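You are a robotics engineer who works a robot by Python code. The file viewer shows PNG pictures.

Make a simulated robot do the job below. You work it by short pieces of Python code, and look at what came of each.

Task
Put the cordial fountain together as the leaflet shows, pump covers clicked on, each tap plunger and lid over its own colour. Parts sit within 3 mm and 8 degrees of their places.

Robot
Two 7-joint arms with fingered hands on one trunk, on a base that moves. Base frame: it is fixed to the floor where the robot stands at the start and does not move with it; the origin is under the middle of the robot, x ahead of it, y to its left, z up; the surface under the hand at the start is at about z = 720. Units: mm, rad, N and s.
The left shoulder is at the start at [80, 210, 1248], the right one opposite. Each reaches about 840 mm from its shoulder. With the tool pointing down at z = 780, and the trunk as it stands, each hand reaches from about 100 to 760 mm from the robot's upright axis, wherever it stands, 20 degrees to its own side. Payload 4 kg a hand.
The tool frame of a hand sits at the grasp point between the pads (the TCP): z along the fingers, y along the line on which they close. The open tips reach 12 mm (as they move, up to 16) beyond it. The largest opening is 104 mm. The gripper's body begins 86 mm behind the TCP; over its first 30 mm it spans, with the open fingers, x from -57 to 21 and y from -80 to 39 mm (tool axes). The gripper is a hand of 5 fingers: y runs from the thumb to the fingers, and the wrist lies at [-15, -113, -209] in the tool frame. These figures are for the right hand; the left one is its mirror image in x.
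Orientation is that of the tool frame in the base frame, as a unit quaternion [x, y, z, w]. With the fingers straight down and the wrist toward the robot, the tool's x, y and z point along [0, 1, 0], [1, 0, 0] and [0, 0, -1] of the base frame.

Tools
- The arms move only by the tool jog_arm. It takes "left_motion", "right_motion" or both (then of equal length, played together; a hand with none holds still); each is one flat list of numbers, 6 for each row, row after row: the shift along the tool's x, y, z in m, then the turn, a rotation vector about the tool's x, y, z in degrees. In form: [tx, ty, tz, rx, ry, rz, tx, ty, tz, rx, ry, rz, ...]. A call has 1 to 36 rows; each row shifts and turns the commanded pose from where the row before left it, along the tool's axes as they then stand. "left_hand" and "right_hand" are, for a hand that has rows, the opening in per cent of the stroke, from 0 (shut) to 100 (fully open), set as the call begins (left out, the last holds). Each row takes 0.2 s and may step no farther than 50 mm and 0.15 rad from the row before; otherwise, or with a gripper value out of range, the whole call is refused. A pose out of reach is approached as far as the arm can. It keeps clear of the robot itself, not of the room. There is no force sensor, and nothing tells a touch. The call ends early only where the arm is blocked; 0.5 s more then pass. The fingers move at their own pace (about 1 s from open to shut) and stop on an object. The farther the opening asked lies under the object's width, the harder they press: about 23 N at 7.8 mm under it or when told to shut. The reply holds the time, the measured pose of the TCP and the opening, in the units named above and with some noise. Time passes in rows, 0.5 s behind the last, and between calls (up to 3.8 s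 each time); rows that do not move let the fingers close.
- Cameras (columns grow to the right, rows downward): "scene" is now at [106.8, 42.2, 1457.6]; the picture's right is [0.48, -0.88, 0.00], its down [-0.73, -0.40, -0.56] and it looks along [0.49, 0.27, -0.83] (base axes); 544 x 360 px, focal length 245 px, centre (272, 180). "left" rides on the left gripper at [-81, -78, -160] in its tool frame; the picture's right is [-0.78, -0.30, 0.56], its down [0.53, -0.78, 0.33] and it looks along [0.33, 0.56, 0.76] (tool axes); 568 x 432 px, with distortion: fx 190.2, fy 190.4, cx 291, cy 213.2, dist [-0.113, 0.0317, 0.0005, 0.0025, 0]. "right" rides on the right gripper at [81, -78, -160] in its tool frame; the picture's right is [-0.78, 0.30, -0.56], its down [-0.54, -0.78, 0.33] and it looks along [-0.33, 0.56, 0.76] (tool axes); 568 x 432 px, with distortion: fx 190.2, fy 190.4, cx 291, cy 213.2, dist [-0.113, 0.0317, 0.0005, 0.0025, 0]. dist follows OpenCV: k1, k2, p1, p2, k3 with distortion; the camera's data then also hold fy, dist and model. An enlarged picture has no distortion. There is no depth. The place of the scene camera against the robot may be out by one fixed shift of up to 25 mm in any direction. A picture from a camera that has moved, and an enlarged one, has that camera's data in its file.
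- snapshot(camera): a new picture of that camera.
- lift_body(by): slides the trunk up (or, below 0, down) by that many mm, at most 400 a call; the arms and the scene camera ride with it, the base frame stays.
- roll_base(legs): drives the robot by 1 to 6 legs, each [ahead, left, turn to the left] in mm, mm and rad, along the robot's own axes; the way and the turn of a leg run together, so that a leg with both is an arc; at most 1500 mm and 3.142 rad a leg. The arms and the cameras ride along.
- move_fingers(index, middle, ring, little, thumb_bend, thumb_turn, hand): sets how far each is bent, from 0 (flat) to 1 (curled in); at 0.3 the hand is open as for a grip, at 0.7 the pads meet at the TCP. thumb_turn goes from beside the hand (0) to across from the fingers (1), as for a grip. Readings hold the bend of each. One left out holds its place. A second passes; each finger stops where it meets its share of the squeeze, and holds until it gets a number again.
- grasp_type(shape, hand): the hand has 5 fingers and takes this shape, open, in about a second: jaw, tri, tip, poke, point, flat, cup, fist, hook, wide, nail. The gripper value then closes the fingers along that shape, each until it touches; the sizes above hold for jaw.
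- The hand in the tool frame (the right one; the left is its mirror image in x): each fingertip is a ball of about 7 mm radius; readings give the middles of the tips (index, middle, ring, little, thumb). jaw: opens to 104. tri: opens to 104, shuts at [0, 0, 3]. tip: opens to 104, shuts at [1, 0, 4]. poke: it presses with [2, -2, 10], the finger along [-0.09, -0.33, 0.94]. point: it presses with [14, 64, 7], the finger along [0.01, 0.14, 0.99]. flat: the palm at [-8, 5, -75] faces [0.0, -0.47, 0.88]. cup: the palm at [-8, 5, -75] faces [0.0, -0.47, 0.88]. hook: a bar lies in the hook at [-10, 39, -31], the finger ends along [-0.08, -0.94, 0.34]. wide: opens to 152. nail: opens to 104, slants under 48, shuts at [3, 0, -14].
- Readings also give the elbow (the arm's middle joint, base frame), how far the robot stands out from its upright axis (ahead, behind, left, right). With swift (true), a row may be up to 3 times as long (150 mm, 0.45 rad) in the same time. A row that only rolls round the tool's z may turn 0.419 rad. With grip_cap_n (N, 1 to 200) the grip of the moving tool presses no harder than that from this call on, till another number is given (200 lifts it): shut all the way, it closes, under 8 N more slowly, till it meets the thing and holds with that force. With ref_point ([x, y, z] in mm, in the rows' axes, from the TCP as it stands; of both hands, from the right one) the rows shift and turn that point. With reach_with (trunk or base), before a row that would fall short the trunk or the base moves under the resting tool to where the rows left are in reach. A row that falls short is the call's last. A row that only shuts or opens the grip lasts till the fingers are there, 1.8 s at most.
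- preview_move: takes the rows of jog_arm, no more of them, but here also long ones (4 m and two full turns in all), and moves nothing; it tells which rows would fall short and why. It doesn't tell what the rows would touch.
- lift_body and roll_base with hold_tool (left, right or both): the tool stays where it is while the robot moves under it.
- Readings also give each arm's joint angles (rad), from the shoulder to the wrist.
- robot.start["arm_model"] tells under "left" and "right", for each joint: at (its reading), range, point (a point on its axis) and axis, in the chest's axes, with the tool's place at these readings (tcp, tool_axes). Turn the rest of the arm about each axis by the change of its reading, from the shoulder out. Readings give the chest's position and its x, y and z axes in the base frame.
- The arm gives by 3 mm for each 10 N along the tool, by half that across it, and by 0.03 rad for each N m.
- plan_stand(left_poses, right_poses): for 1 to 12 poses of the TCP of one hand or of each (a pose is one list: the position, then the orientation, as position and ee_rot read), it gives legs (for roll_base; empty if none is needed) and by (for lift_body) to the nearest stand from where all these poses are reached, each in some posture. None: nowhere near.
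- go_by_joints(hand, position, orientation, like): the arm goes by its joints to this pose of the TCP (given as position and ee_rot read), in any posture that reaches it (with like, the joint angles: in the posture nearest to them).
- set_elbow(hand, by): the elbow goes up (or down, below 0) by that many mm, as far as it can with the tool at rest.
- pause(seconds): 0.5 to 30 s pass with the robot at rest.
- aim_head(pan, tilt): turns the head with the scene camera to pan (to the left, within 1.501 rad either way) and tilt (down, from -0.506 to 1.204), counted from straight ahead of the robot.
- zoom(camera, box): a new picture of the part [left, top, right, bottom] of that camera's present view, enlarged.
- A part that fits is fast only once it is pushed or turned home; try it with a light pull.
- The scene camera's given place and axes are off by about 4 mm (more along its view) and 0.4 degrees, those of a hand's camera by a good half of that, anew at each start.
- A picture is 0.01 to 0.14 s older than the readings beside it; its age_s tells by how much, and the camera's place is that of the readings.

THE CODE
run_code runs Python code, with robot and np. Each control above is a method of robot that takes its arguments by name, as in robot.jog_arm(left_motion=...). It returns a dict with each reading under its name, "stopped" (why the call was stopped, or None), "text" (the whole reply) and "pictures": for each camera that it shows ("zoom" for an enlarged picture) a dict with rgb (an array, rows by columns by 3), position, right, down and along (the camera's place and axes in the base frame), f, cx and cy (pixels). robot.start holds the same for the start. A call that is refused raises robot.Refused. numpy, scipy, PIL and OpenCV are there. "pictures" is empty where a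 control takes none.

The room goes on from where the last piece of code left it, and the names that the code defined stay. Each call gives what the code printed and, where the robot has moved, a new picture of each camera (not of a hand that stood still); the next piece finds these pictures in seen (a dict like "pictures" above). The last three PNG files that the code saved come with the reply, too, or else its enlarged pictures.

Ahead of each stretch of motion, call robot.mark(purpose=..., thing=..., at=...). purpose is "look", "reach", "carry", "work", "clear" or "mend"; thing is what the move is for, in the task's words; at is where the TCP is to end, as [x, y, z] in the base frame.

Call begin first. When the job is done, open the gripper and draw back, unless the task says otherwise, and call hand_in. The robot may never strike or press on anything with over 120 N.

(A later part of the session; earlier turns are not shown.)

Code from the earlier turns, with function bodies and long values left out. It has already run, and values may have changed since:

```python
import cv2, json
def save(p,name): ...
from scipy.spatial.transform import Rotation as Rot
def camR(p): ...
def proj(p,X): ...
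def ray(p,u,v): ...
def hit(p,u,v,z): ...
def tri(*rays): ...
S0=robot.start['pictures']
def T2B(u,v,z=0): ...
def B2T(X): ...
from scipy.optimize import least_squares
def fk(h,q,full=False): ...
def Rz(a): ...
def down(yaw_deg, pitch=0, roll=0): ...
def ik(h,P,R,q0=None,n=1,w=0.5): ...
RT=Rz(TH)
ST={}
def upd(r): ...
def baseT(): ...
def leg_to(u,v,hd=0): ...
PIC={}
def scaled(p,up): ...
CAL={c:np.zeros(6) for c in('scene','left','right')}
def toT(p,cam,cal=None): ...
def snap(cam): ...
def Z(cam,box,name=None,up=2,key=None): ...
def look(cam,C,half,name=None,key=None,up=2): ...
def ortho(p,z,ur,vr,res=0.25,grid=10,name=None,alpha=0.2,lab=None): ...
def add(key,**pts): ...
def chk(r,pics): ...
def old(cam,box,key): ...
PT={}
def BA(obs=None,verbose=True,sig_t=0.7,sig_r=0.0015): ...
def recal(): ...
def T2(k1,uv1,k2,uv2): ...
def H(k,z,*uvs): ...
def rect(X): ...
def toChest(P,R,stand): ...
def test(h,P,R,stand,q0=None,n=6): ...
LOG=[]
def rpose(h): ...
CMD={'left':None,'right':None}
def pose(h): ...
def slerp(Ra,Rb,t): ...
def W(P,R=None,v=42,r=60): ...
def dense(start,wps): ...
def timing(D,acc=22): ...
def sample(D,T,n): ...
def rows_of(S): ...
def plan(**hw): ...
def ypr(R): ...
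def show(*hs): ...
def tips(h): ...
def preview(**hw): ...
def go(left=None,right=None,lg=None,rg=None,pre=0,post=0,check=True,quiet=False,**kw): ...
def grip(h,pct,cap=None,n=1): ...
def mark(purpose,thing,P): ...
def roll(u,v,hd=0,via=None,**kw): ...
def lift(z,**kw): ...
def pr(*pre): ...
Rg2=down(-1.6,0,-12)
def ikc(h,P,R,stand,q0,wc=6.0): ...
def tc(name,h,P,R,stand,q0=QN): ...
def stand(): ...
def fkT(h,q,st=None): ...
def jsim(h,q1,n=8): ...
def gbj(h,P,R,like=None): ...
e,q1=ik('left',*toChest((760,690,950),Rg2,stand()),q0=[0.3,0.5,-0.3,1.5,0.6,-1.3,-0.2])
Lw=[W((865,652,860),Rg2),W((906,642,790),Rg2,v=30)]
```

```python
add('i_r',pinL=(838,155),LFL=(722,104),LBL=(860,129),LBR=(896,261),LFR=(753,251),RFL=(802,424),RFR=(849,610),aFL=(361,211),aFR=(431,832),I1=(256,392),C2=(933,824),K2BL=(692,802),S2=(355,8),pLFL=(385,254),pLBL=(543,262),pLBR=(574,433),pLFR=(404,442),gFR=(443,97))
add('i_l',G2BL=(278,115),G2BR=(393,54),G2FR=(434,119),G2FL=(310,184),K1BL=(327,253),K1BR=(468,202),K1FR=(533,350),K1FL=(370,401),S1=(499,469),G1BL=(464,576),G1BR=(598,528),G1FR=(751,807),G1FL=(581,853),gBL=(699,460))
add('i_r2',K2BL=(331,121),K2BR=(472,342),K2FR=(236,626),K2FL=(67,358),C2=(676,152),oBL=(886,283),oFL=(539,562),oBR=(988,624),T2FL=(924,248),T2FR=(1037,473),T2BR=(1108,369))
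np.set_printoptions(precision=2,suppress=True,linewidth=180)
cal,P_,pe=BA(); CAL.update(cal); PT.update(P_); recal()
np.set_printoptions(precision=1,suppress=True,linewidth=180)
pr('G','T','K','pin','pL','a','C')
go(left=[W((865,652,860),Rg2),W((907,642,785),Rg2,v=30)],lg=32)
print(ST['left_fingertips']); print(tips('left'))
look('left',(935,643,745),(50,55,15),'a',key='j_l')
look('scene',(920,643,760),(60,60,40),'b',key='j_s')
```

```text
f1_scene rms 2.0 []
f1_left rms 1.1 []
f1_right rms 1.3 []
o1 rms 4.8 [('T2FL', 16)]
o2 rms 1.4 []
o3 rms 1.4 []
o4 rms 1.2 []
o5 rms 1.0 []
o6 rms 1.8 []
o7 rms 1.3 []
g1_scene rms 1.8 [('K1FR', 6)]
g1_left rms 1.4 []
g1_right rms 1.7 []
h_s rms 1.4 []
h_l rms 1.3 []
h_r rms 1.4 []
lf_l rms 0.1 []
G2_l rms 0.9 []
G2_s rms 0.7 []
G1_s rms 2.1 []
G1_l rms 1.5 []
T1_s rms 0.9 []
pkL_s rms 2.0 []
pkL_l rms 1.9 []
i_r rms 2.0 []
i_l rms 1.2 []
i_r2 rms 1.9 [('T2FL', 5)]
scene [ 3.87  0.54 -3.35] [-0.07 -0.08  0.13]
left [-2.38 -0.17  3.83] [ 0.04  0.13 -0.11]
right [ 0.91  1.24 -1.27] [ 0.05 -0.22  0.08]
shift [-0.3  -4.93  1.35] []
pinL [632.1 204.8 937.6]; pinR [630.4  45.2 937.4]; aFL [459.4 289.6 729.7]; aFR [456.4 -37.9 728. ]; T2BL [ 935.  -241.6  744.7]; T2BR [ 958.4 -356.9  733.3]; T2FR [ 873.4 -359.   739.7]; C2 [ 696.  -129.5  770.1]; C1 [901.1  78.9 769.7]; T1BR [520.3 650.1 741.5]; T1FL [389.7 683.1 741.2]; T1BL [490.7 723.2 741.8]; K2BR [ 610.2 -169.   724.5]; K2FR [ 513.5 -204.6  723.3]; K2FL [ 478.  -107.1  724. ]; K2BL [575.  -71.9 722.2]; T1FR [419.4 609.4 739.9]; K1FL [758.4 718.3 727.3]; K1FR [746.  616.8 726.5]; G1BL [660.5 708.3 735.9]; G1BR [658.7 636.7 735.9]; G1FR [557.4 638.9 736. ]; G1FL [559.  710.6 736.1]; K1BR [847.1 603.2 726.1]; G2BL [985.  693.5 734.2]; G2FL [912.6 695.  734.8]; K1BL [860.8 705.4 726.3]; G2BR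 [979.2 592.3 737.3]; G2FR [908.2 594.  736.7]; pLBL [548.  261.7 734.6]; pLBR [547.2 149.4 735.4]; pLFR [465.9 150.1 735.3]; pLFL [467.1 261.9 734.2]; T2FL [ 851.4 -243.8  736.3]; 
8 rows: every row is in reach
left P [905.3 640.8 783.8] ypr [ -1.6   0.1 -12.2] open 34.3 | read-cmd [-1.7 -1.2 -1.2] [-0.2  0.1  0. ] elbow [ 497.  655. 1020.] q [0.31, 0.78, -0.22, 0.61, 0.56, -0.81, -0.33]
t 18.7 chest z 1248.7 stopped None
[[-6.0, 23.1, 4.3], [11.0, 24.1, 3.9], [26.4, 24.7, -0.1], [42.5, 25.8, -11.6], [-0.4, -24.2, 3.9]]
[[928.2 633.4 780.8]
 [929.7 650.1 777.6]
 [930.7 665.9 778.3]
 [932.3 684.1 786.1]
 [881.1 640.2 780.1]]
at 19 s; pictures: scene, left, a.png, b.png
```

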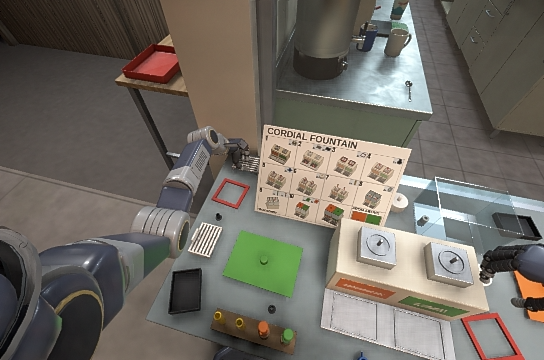

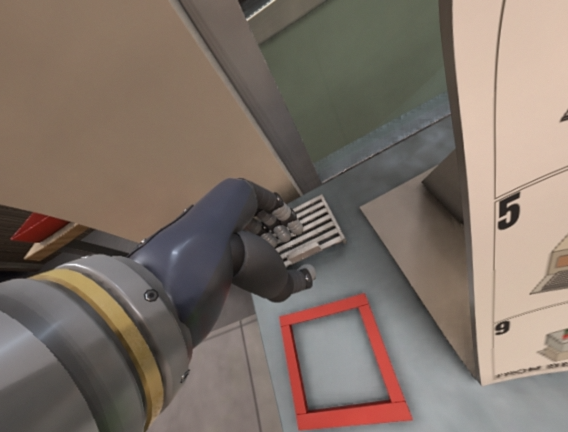

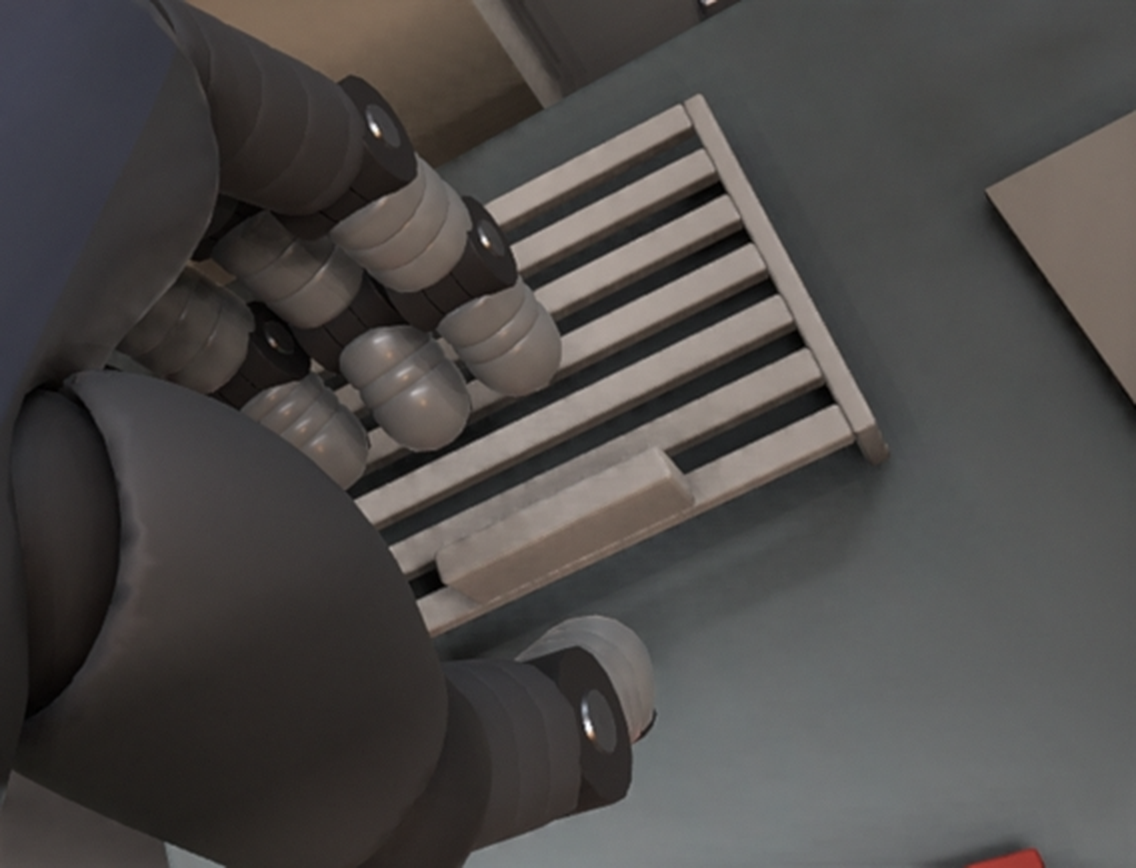

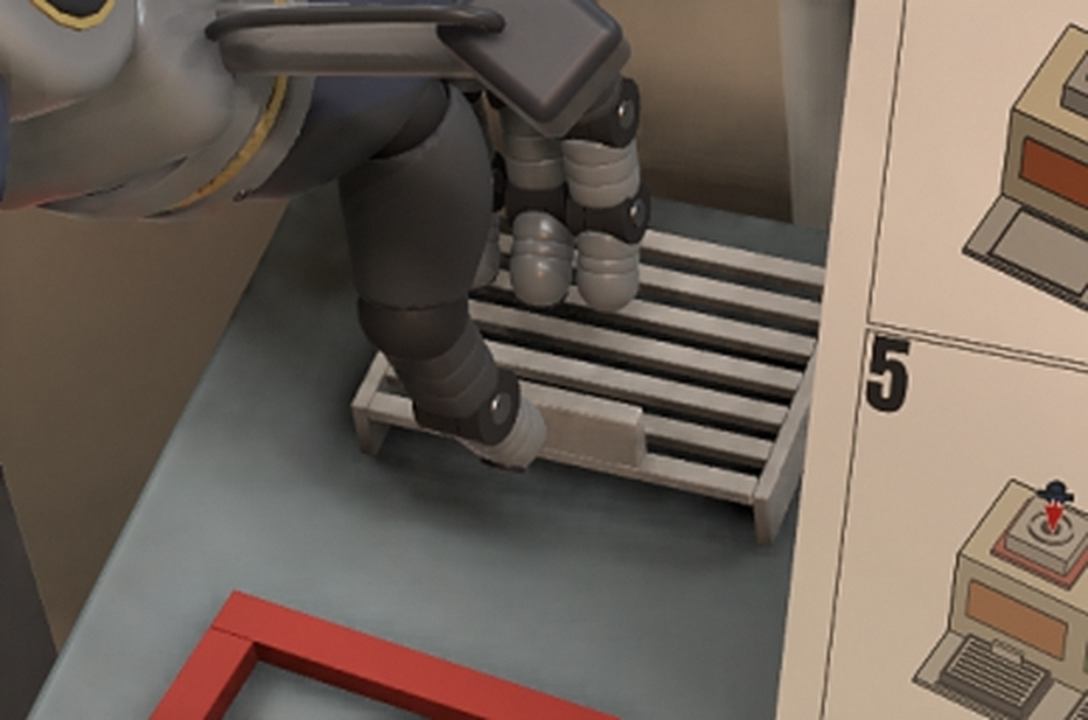

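```python
MS={'left':[],'right':[]}
def msample(h,P,R,raw): MS[h].append(np.r_[R.T@(raw['position']-P),Rot.from_matrix(R.T@raw['M'].T).as_rotvec()])
for h in MS:
    msample(h,RT.T@np.array(robot.start[h+'_position']),RT.T@Rot.from_quat(robot.start[h+'_ee_rot']).as_matrix(),toT(S0[h],h)['raw'])
    msample(h,*rpose(h),snap(h)['raw'])
for h,t,c,r_,raw in LOG:
    if h=='right': msample(h,*r_,raw)
np.set_printoptions(precision=3)
for h in MS: print(np.array(MS[h]))
np.set_printoptions(precision=1)
print(proj(PIC['j_l'],tips('left')),proj(PIC['j_s'],tips('left')))
print(H('j_l',736,(701,94),(876,425)),H('j_s',736,(352,403),(767,503)))
print('handle top',T2('j_l',(657,446),'j_s',(642,407)),H('j_l',752,(657,446),(676,478),(447,583),(436,551)),H('j_l',736,(693,503),(480,603)))
```

```text
[[ -81.737  -78.911 -159.773   -0.674   -0.671   -2.508]
 [ -80.773  -78.72  -160.162   -0.672   -0.673   -2.506]]
[[  80.924  -79.124 -157.974   -0.677    0.672    2.506]
 [  79.291  -78.943 -160.422   -0.67     0.672    2.507]
 [  78.173  -78.84  -157.924   -0.671    0.671    2.507]]
[[511.9 344.8]
 [417.8 397.4]
 [322.3 438.9]
 [189.8 468.5]
 [593.2 674.8]] [[610.  275.3]
 [542.3 266.6]
 [476.4 248.4]
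 [398.5 204.8]
 [514.  428.1]]
[[982.  590.6 736. ]
 [910.  593.  736. ]] [[913.3 695.  736. ]
 [908.4 593.2 736. ]]
handle top (array([917. , 624.3, 750.9]), [0.3, 0.3]) [[916.7 624.  752. ]
 [910.7 623.4 752. ]
 [912.3 663.1 752. ]
 [918.  663.1 752. ]] [[912.1 624.4 736. ]
 [913.1 663.7 736. ]]
at 19 s; pictures: none, as the robot has not moved
```

```python
def mount(h):
    m=np.mean(MS[h],0); return m[:3],Rot.from_rotvec(m[3:]).as_matrix()
def campose(h,raw=None):
    raw=raw or snap(h)['raw']; t,Rm=mount(h); R=raw['M'].T@Rm.T; return raw['position']-R@t,R
def est(h):
    a=rpose(h); b=campose(h); return 0.4*a[0]+0.6*b[0],slerp(a[1],b[1],0.6)
def anchor(h,rot=False):
    P,R=est(h); CMD[h]=(P,R if rot or CMD[h] is None else CMD[h][1])
_go=go
def go(**kw):
    r=_go(**kw)
    for h in('left','right'):
        if kw.get(h):
            msample(h,*LOG[[l[0] for l in LOG][::-1].index(h)*-1-1][3],LOG[[l[0] for l in LOG][::-1].index(h)*-1-1][4])
            if not kw.get('quiet'): print('   cam-cmd',h,campose(h)[0]-CMD[h][0])
    return r
anchor('left')
go(left=[W((914.3,641,770),v=20,r=8),W((914.3,641,750.5),v=12)])
grip('left',0)
look('left',(935,643,745),(50,55,15),'a',key='k_l')
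```

```text
4 rows: every row is in reach
left P [916.5 642.  752.5] ypr [ -1.6  -0.  -12.1] open 34.3 | read-cmd [2.2 1.  2. ] [-0.1 -0.   0. ] elbow [ 523.  649. 1041.] q [0.27, 0.87, -0.18, 0.34, 0.66, -0.66, -0.48]
t 20.0 chest z 1248.7 stopped None
   cam-cmd left [2.4 1.4 0.7]
left P [916.6 641.9 752.4] ypr [ -1.7  -0.1 -11.9] open 8.5 | read-cmd [2.3 0.9 1.9] [ 0.1 -0.1 -0.1] elbow [ 519.  651. 1042.] q [0.27, 0.87, -0.18, 0.34, 0.65, -0.66, -0.48]
t 21.7 chest z 1248.7 stopped None
[[-6.2, 3.4, 3.7], [10.6, 9.8, 4.3], [27.7, 6.8, 0.9], [41.2, 6.2, -11.7], [-0.6, -13.0, 1.2]]
at 22 s; pictures: scene, left, a.png
```

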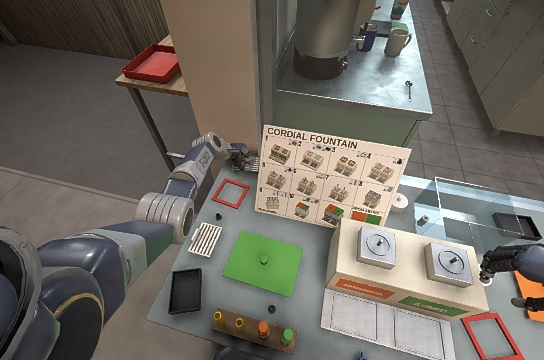

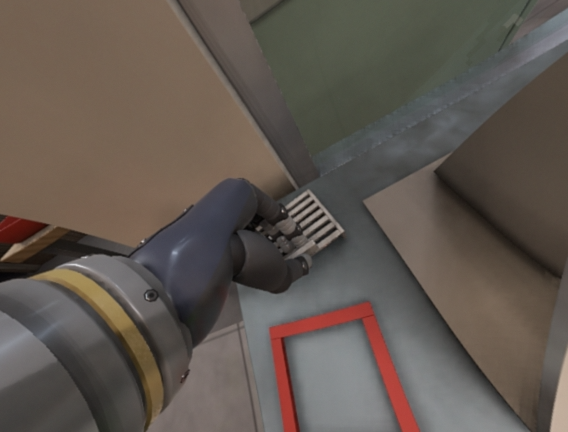

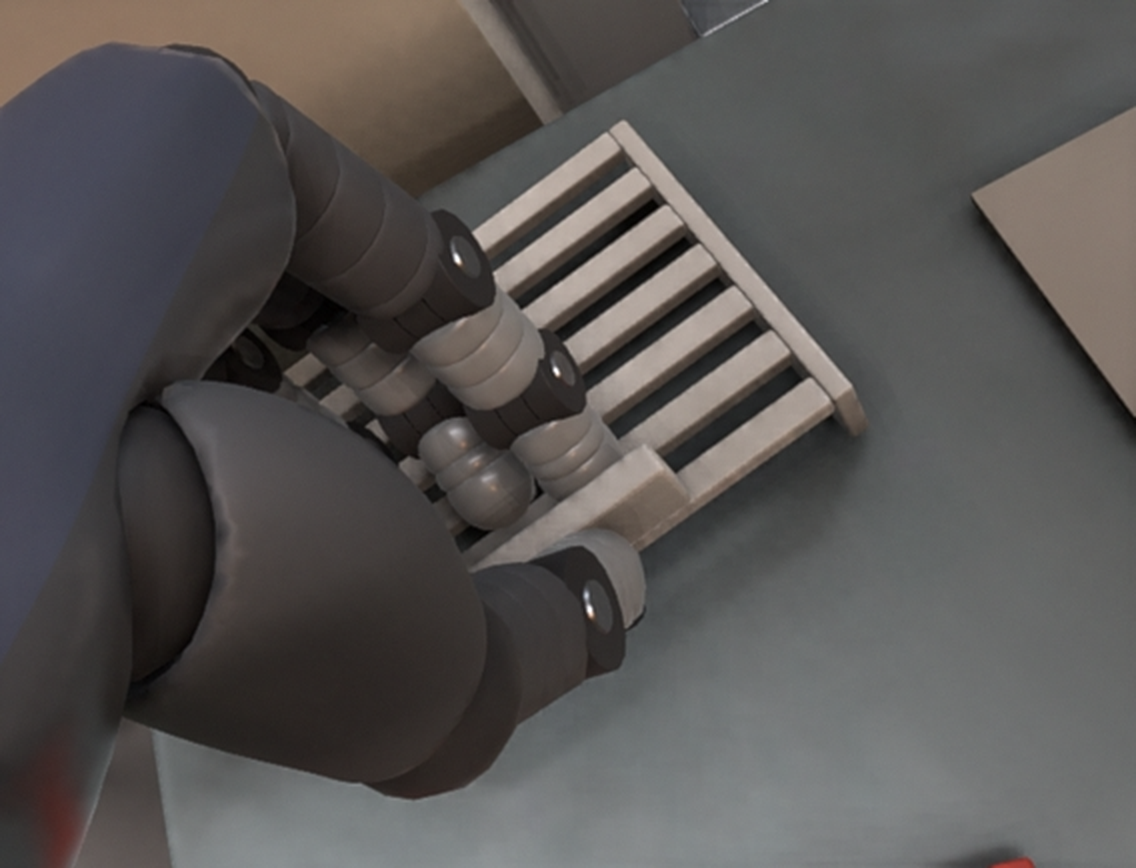

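```python
print(H('j_l',722,(985,190)),H('k_l',722,(972,194)),H('j_l',727,(1035,851)),H('k_l',727,(1027,860)))
X=H('k_l',736,(624,120),(851,384)); print(X,np.degrees(np.arctan2(*(X[0]-X[1])[1::-1])))
print(H('k_l',752,(643,443),(668,471)))
print(tips('left'),ST['left_bend'])
look('scene',(930,643,750),(50,50,25),'a',key='k_s')
look('right',(930,643,750),(50,50,25),'b',key='k_r')
```

```text
[[944.5 556.  722. ]] [[944.3 557.2 722. ]] [[848.2 602.9 727. ]] [[848.7 604.  727. ]]
[[986.2 604.3 736. ]
 [917.  592.6 736. ]] 9.623944543481484
[[917.1 624.6 752. ]
 [911.3 622.9 752. ]]
[[919.8 634.9 750.1]
 [926.7 651.1 746. ]
 [924.2 668.6 745.8]
 [924.1 684.4 755.3]
 [903.6 641.4 751.3]] [0.71, 0.68, 0.7, 0.71, 0.65, 1.0]
at 22 s; pictures: a.png, b.png
```

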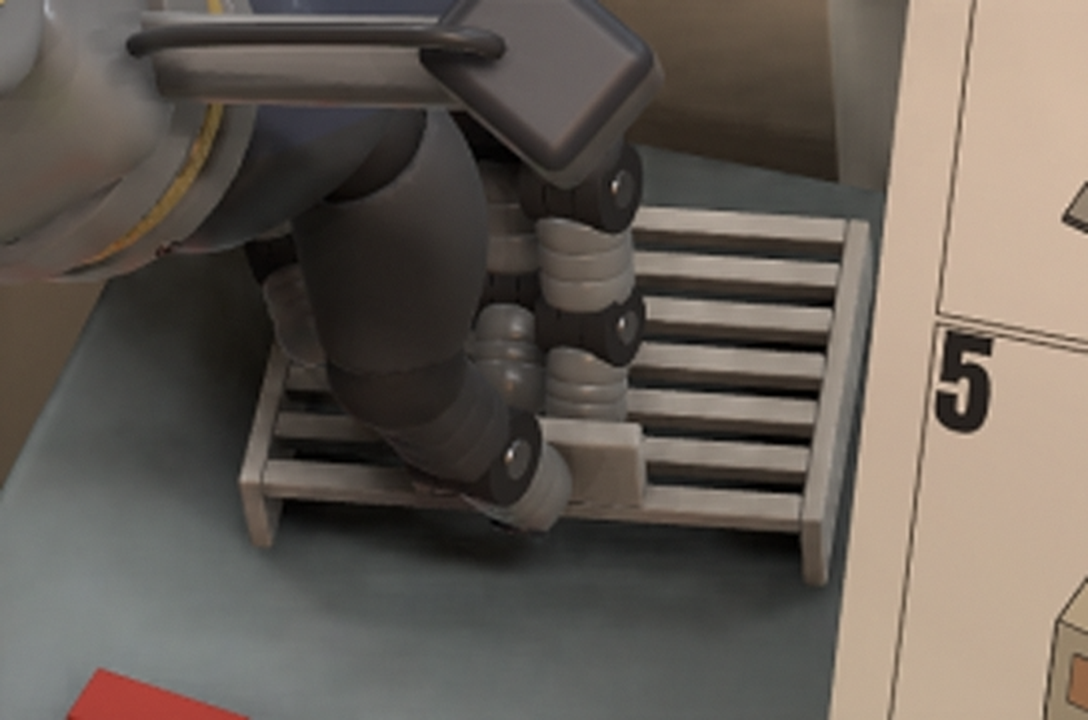

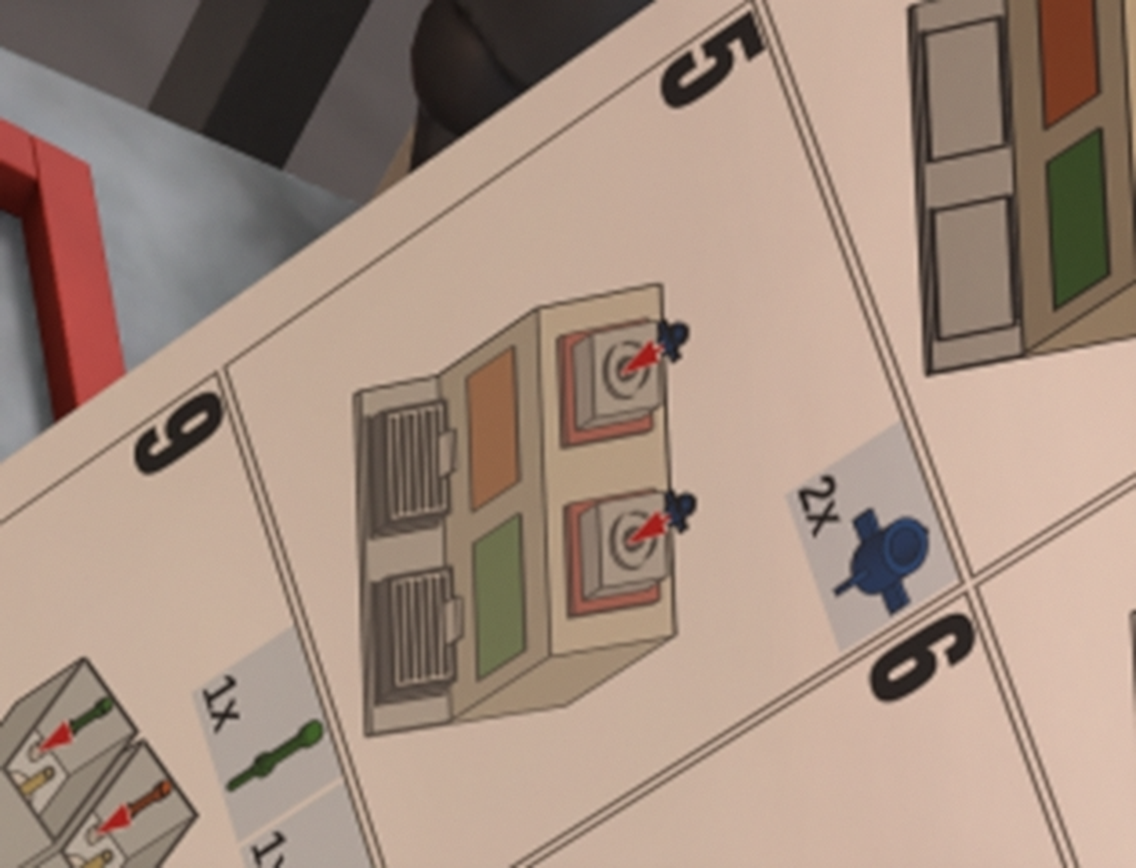

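```python
def fit(obs,x0,free=(0,1,2,3,4,5),verbose=True):
    # obs: list of (picture key, model point, pixel); x = u,v,z,yaw,rot about v,rot about u (deg)
    x0=np.array(x0,float); free=list(free)
    def mk(y):
        x=x0.copy(); x[free]=y; return x
    def f(y):
        x=mk(y); R=Rot.from_euler('ZYX',x[3:],degrees=True).as_matrix()
        return np.concatenate([proj(PIC[k],R@np.array(m,float)+x[:3])[0]-uv for k,m,uv in obs])
    o=least_squares(f,x0[free]); x=mk(o.x)
    sd=np.sqrt(np.diag(np.linalg.pinv(o.jac.T@o.jac)))*2
    if verbose: print('fit',x,'sd',sd,'res',np.linalg.norm(o.fun.reshape(-1,2),axis=1).round().tolist())
    return x
def XR(x): return np.array(x[:3]),Rot.from_euler('ZYX',x[3:],degrees=True).as_matrix()
# grate model: origin at centre of top, handle at -u side
GU,GV=35.9,50.6
x=fit([('k_l',(GU,-GV,0),(624,120)),('k_l',(-GU,-GV,0),(851,384)),('k_l',(-GU,-GV,-16),(866,428)),('k_l',(-GU+6,-20,16),(643,443)),('k_l',(-GU,-20,16),(668,471)),('k_l',(-GU,-20,0),(692,500)),
     ('k_s',(GU,-GV,0),(868,222)),('k_s',(-GU,-GV,0),(822,522)),('k_s',(-GU,GV,0),(240,478)),('k_s',(-GU,-GV,-16),(826,584)),('k_s',(-GU,GV,-16),(253,546))],[946,644,736,0,0,0])
x=fit([('j_l',(GU,-GV,0),(701,94)),('j_l',(-GU,-GV,0),(876,425)),('j_l',(-GU,-GV,-16),(888,459)),('j_l',(-GU+6,-20,16),(657,446)),('j_l',(-GU,-20,16),(676,478)),('j_l',(-GU,-20,0),(693,503)),('j_l',(-GU,20,16),(447,583)),
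     ('j_s',(-GU,-GV,0),(770,505)),('j_s',(-GU,GV,0),(352,403)),('j_s',(-GU,-GV,-16),(772,543)),('j_s',(-GU,GV,-16),(362,452))],[946,644,736,0,0,0])
```

```text
fit [944.1 648.7 733.9   9.2   1.1  -0.1] sd [0.4 0.1 0.5 0.2 0.4 0.3] res [3.0, 6.0, 3.0, 4.0, 2.0, 3.0, 1.0, 2.0, 5.0, 4.0, 4.0]
fit [948.3 642.8 734.7  -2.   -0.6   0.4] sd [0.3 0.2 0.6 0.2 0.5 0.4] res [3.0, 3.0, 2.0, 3.0, 2.0, 7.0, 2.0, 4.0, 4.0, 1.0, 5.0]
at 22 s; pictures: none, as the robot has not moved
```

```python
CMD['left']=(CMD['left'][0]+[1.7,0.9,1.0],CMD['left'][1])
mark('carry','drip grate into the left drip tray',(443,697,752))
P=CMD['left'][0]
go(left=[W(P+[0,0,25],v=15,r=15),W(P+[-40,10,60],v=30)])
print(ST['left_fingertips'])
P=CMD['left'][0]
look('left',P+[20,0,-10],(50,55,15),'a',key='m_l'); look('scene',P+[20,0,-10],(55,55,25),'b',key='m_s')
```

```text
5 rows: every row is in reach
left P [875.7 651.5 811.2] ypr [ -1.6   0.1 -12. ] open 2.2 | read-cmd [-0.3 -0.4 -0.3] [-0.   0.1  0. ] elbow [468. 655. 997.] q [0.38, 0.66, -0.22, 0.9, 0.51, -0.96, -0.28]
t 23.1 chest z 1248.7 stopped None
   cam-cmd left [-0.9  0.1 -0.3]
[[-7.3, 5.2, 4.1], [10.9, 6.3, 2.9], [27.0, 0.0, -2.4], [43.0, 2.6, -12.0], [-0.8, -9.3, 2.3]]
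at 23 s; pictures: scene, left, a.png, b.png
```

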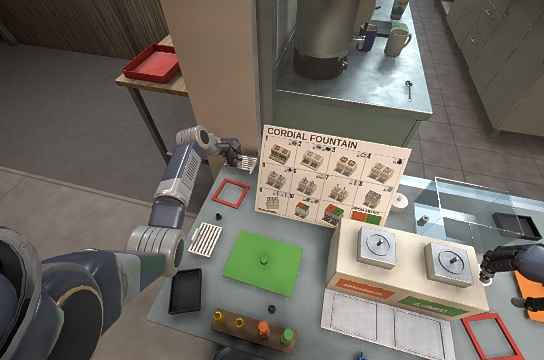

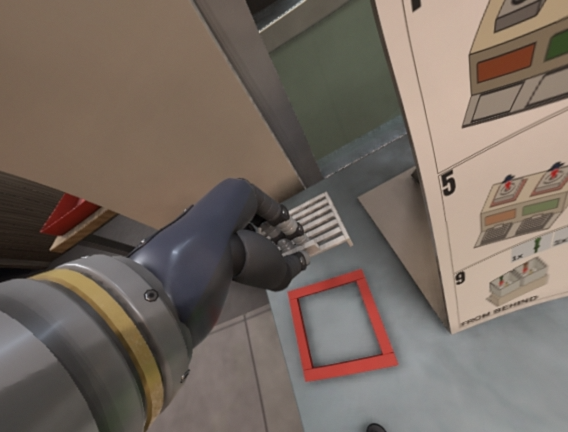

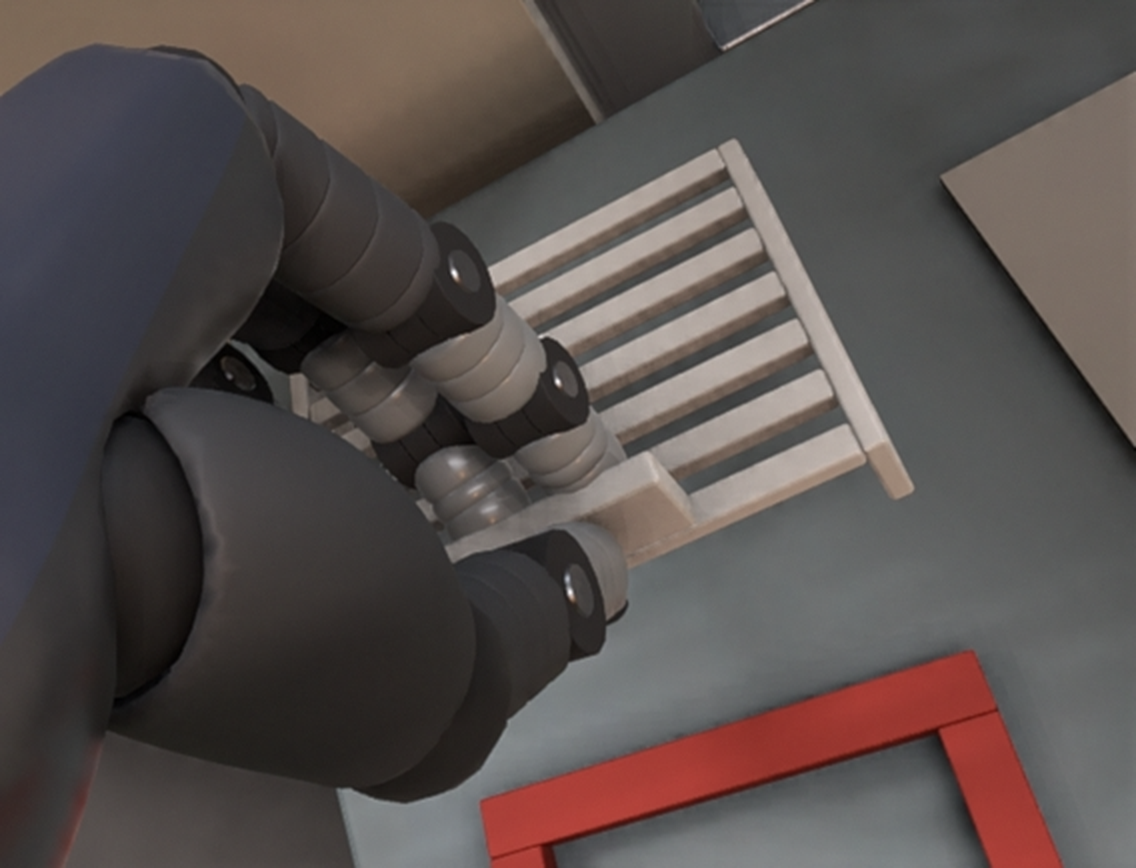

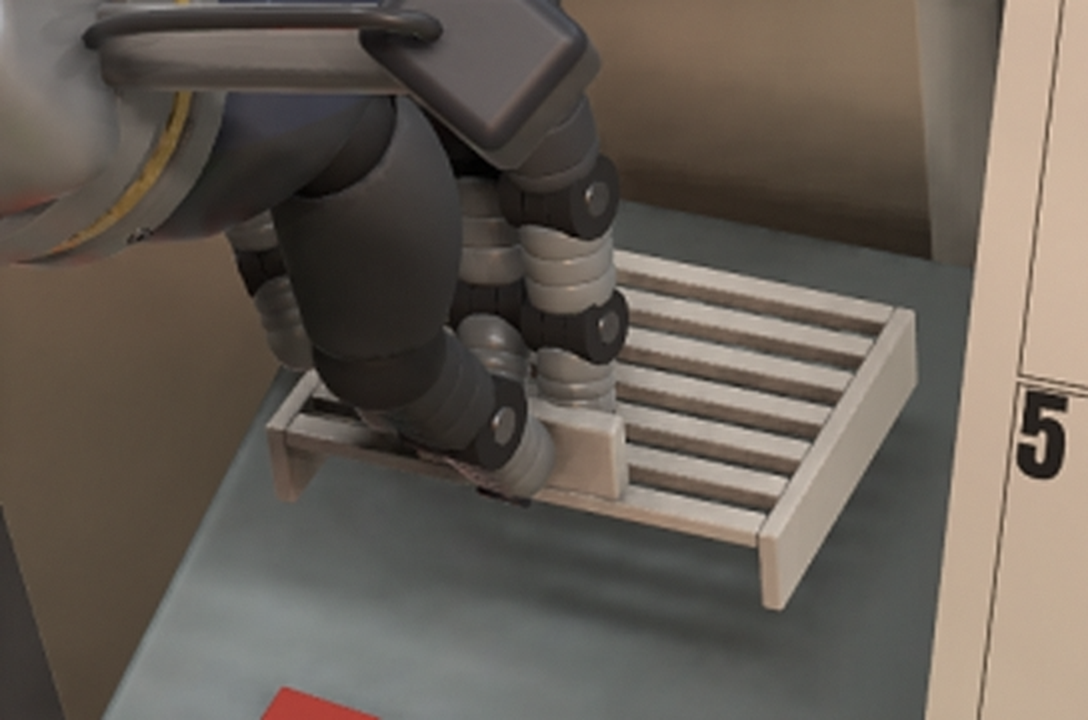

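```python
x=fit([('m_l',(GU,-GV,0),(736,138)),('m_l',(-GU,-GV,0),(886,439)),('m_l',(-GU,-GV,-16),(915,492)),('m_l',(-GU+6,-20,16),(648,449)),('m_l',(-GU,-20,16),(660,479)),('m_l',(-GU,-20,0),(696,523)),
     ('m_s',(GU,-GV,0),(914,310)),('m_s',(-GU,-GV,0),(777,539)),('m_s',(-GU,GV,0),(266,427)),('m_s',(-GU,-GV,-16),(783,611)),('m_s',(-GU,GV,-16),(280,497)),('m_s',(GU,-GV,-16),(918,381))],[906,654,796,0,0,0])
def inhand(h,x,tp=None):
    P,R=tp or est(h); p,r=XR(x); return R.T@(p-P),R.T@r
def tcp_for(rel,x):
    p,r=XR(x); R=r@rel[1].T; return p-R@rel[0],R
relG=inhand('left',x); print(relG[0])
T1=np.array([PT[k] for k in('T1BL','T1BR','T1FR','T1FL')]); rect(T1)
P,R=tcp_for(relG,[455,666.4,739,-68,0,0]); print(P,ypr(R))
tc('ins','left',P,R,stand(),[-0.5,-0.3,0.7,1.6,1.0,-1.5,-1.2])
preview(left=[W((700,680,850),slerp(CMD['left'][1],R,0.4)),W(P+[0,0,70],R),W(P,R)])
```

```text
fit [903.8 649.5 788.7  -4.5  10.3  -3.5] sd [0.3 0.1 0.4 0.2 0.3 0.3] res [2.0, 3.0, 6.0, 4.0, 1.0, 5.0, 3.0, 4.0, 3.0, 6.0, 2.0, 2.0]
[ 3.1 28.5 22.4]
 [[490.7, 723.2], [520.3, 650.1], [419.4, 609.4], [389.7, 683.1]] centre [455.  666.5] sides [ 78.9 108.8  79.5 108.6] ang [ -67.9 -158.   111.9   21.7]
[442.1 695.9 756. ] [-65.7 -10.4  -9. ]
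ins err 0.1 [-0.84, -0.69, 1.18, 1.45, 1.48, -1.52, -1.77] margin 0.46 elbow [ 164.  725. 1021.]
14 rows: every row is in reach
at 23 s; pictures: scene
```

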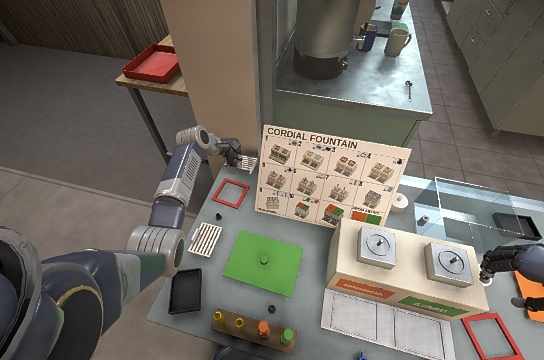

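```python
P,R=tcp_for(relG,[455,666.4,768,-68.1,0,0])
go(left=[W((700,680,850),slerp(CMD['left'][1],R,0.4)),W(P+[0,0,35],R,r=30),W(P,R,v=15)])
print(ST['left_fingertips'])
look('left',(455,666,752),(62,62,20),'a',key='n_l'); look('scene',(455,666,755),(62,62,25),'b',key='n_s'); look('right',(455,666,755),(62,62,25),'c',key='n_r')
```

```text
14 rows: every row is in reach
left P [443.4 695.4 784.6] ypr [-65.9 -10.4  -9.2] open 2.2 | read-cmd [ 1.2 -0.5 -0.4] [-0.   0.3 -0.2] elbow [ 222.  869. 1181.] q [1.85, 1.3, -2.44, 1.54, 2.36, -0.91, -1.96]
t 28.7 chest z 1251.0 stopped None
   cam-cmd left [ 0.6 -0.7  0.6]
[[-6.2, 4.7, 4.2], [10.7, 1.1, 1.4], [26.6, -0.9, -1.1], [43.0, 2.6, -12.0], [-2.5, -11.3, 2.6]]
at 29 s; pictures: scene, left, a.png, b.png, c.png
```

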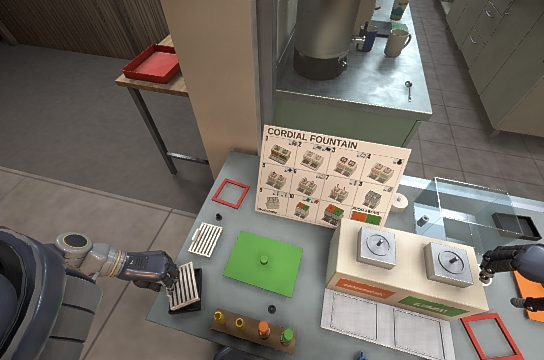

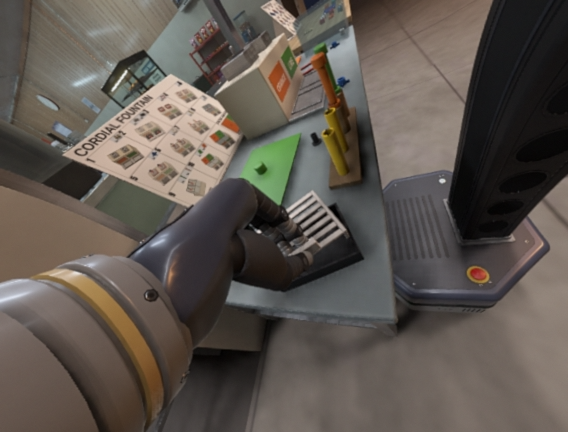

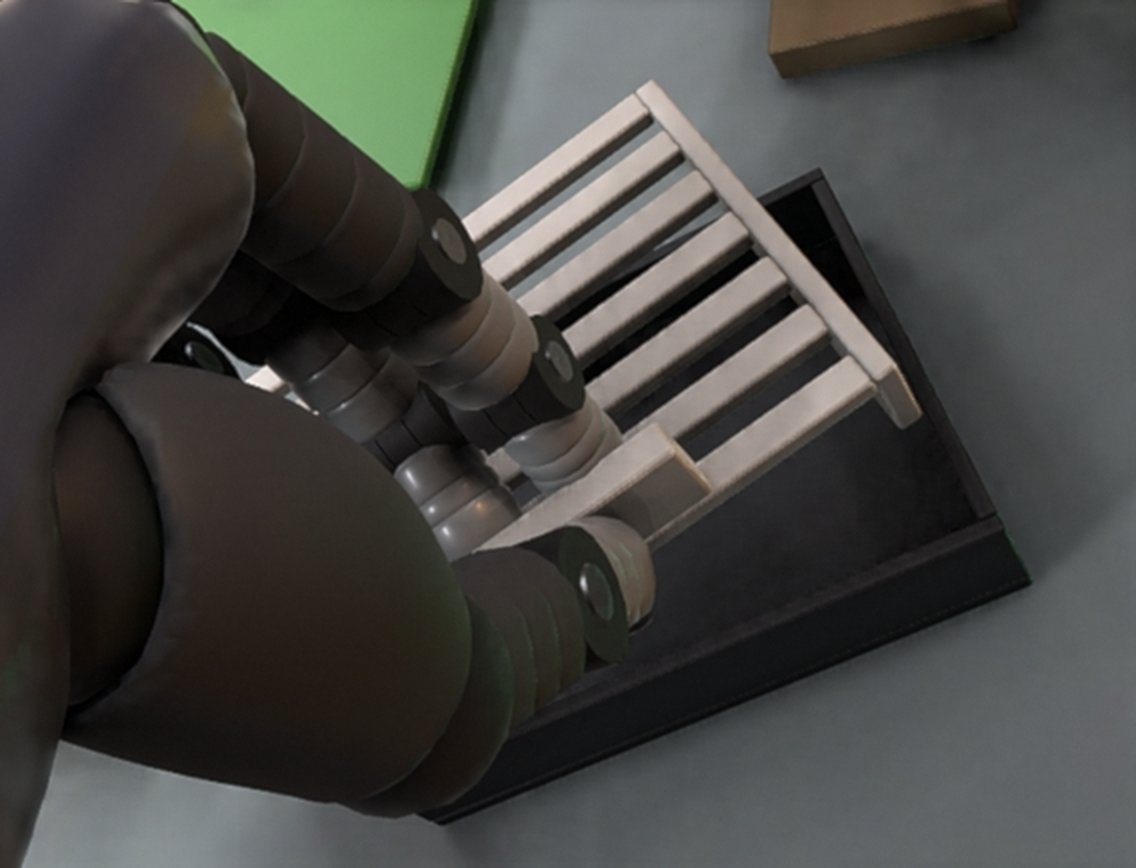

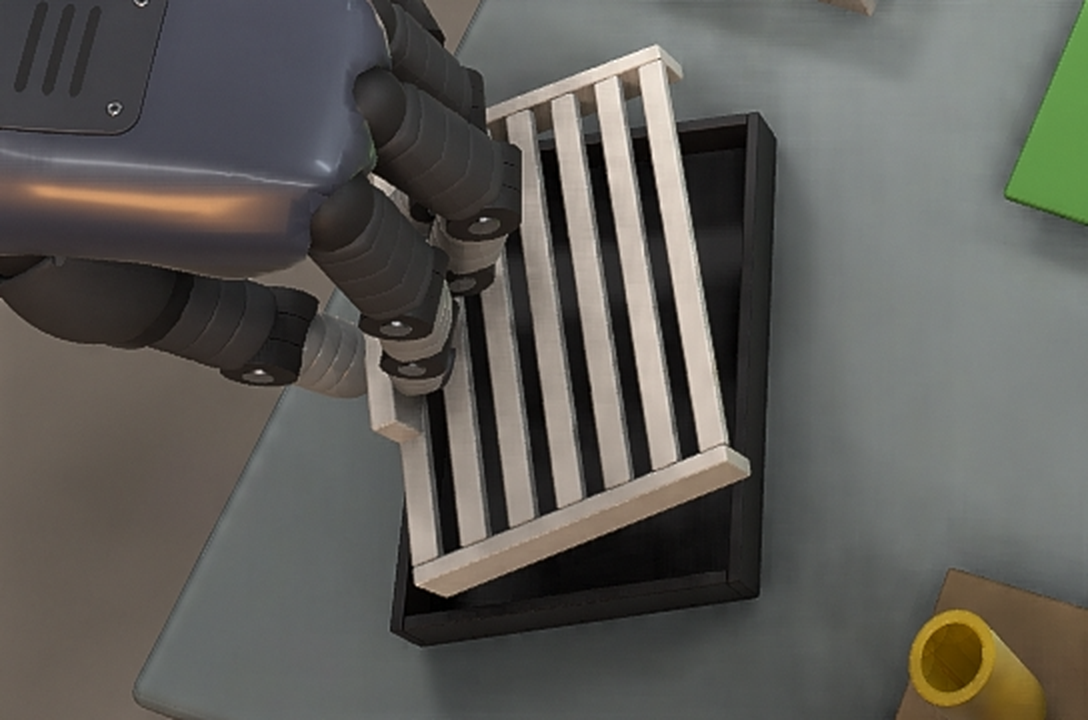

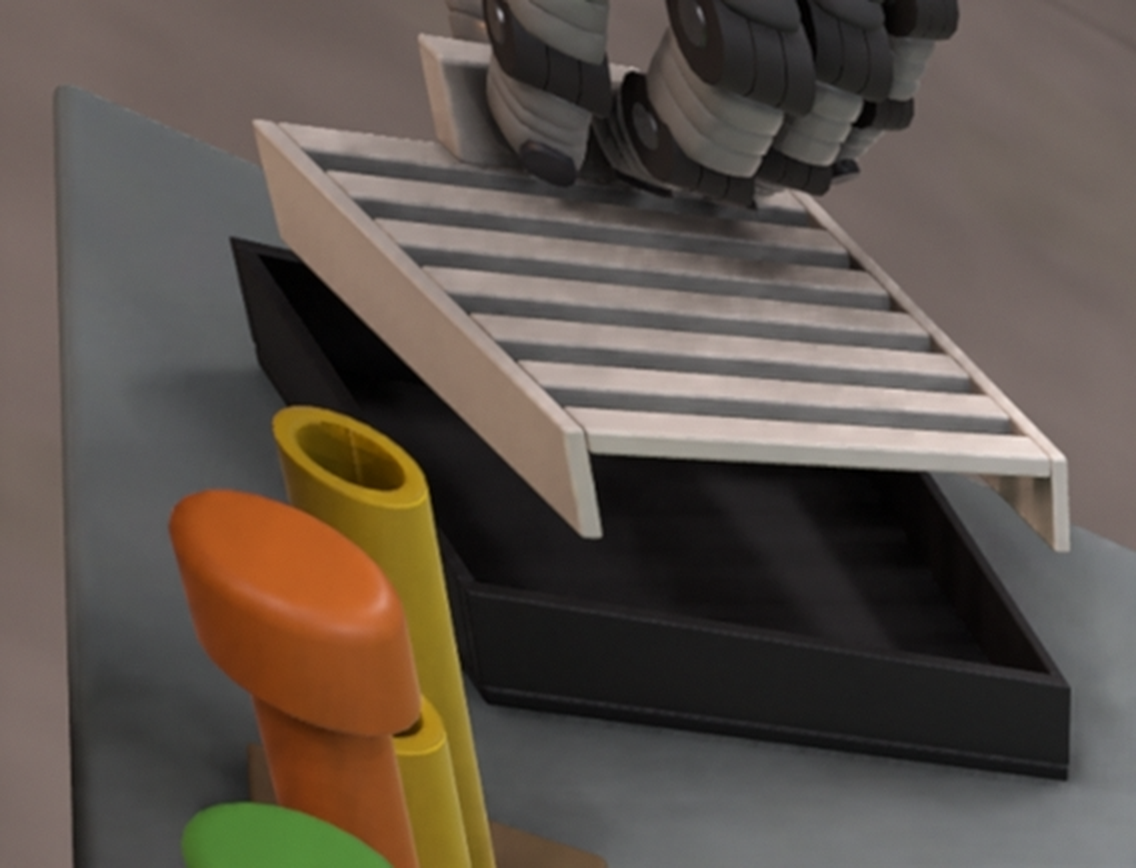

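```python
xg=fit([('n_l',(GU,-GV,0),(653,80)),('n_l',(-GU,-GV,0),(896,367)),('n_l',(-GU,-GV,-16),(922,416)),('n_l',(-GU+6,-20,16),(655,422)),('n_l',(-GU,-20,16),(677,450)),('n_l',(-GU,-20,0),(711,490)),
     ('n_s',(GU,GV,0),(658,45)),('n_s',(GU,-GV,0),(729,460)),('n_s',(-GU,-GV,0),(415,585)),('n_s',(GU,-GV,-16),(750,475)),('n_s',(-GU,-GV,-16),(445,597)),('n_s',(-GU,-20,16),(372,431)),
     ('n_r',(-GU,-GV,0),(253,120)),('n_r',(GU,-GV,0),(565,432)),('n_r',(GU,GV,0),(1066,461)),('n_r',(GU,-GV,-16),(583,537)),('n_r',(GU,GV,-16),(1069,550)),('n_r',(-GU,-20,16),(418,34))],[455,666,768,-60,0,0])
TU,TV=39.7,54.5
xt=fit([('n_l',(TU,-TV,0),(821,168)),('n_l',(-TU,-TV,0),(1004,527)),('n_l',(-TU,-TV,-21.5),(1032,584)),('n_l',(-TU,TV,-21.5),(441,824)),
   ('n_s',(TU,TV,0),(758,111)),('n_s',(TU,-TV,0),(739,581)),('n_s',(-TU,-TV,0),(390,630)),('n_s',(TU,-TV,-21.5),(759,596)),('n_s',(-TU,-TV,-21.5),(420,646)),
   ('n_r',(-TU,-TV,0),(230,237)),('n_r',(TU,TV,0),(1071,686)),('n_r',(TU,TV,-21.5),(1068,779)),('n_r',(TU,-TV,-21.5),(487,703))],[455,666,741,-68,0,0])
relG=inhand('left',xg,CMD['left']); P,R=tcp_for(relG,[xt[0],xt[1],762,xt[3],0,0]); print(P,ypr(R))
preview(left=[W(P,R,v=10,r=0),W(P-[0,0,24],R,v=10)])
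```

```text
fit [460.6 669.5 770.4 -55.7  -4.5  -0.5] sd [0.1 0.1 0.1 0.1 0.2 0.2] res [7.0, 6.0, 5.0, 1.0, 3.0, 7.0, 8.0, 6.0, 7.0, 7.0, 6.0, 7.0, 6.0, 1.0, 3.0, 6.0, 4.0, 8.0]
fit [456.  666.5 739.  -68.1   0.2   0.2] sd [0.1 0.1 0.2 0.1 0.3 0.2] res [7.0, 7.0, 5.0, 2.0, 5.0, 6.0, 8.0, 6.0, 7.0, 7.0, 7.0, 6.0, 4.0]
[444.1 695.  779.1] [-78.1  -6.   -9.3]
6 rows: every row is in reach
at 29 s; pictures: scene
```

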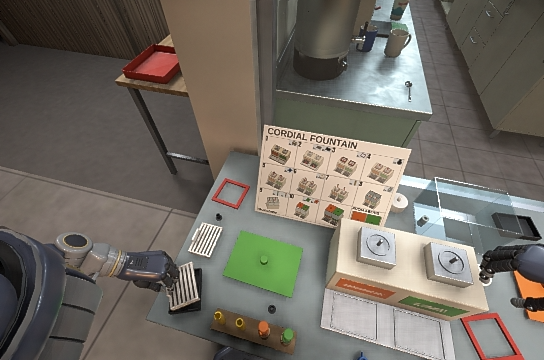

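```python
P,R=tcp_for(relG,[xt[0],xt[1],759,xt[3],0,0])
go(left=[W(P,R,v=10)])
print(ST['left_fingertips'])
def draw(key,segs,name,col=(0,255,0)):
    im=PIC[key]['rgb'].copy()
    for s in segs:
        uv=proj(PIC[key],s); cv2.polylines(im,[np.round((uv-0.5)*16).astype(np.int32)],False,col,1,cv2.LINE_AA,4)
    save(im,name+'.png')
look('left',(455,666,748),(58,58,15),'a',key='n_l'); look('scene',(455,666,748),(58,58,15),'b',key='n_s'); look('right',(455,666,745),(58,58,15),'c',key='n_r')
```

```text
4 rows: every row is in reach
left P [443.  695.2 776. ] ypr [-78.3  -5.9  -9.4] open 1.9 | read-cmd [-1.1  0.2 -0.1] [ 0.1  0.2 -0.2] elbow [ 269.  880. 1193.] q [1.68, 1.32, -2.46, 1.53, 2.28, -0.91, -1.95]
t 30.0 chest z 1251.3 stopped None
   cam-cmd left [-0.7 -0.4  0.8]
[[-1.1, 3.8, 2.4], [11.6, 2.7, 1.5], [26.9, -2.3, -1.4], [43.0, 2.6, -12.0], [-1.4, -10.9, 2.2]]
at 30 s; pictures: scene, left, a.png, b.png, c.png
```

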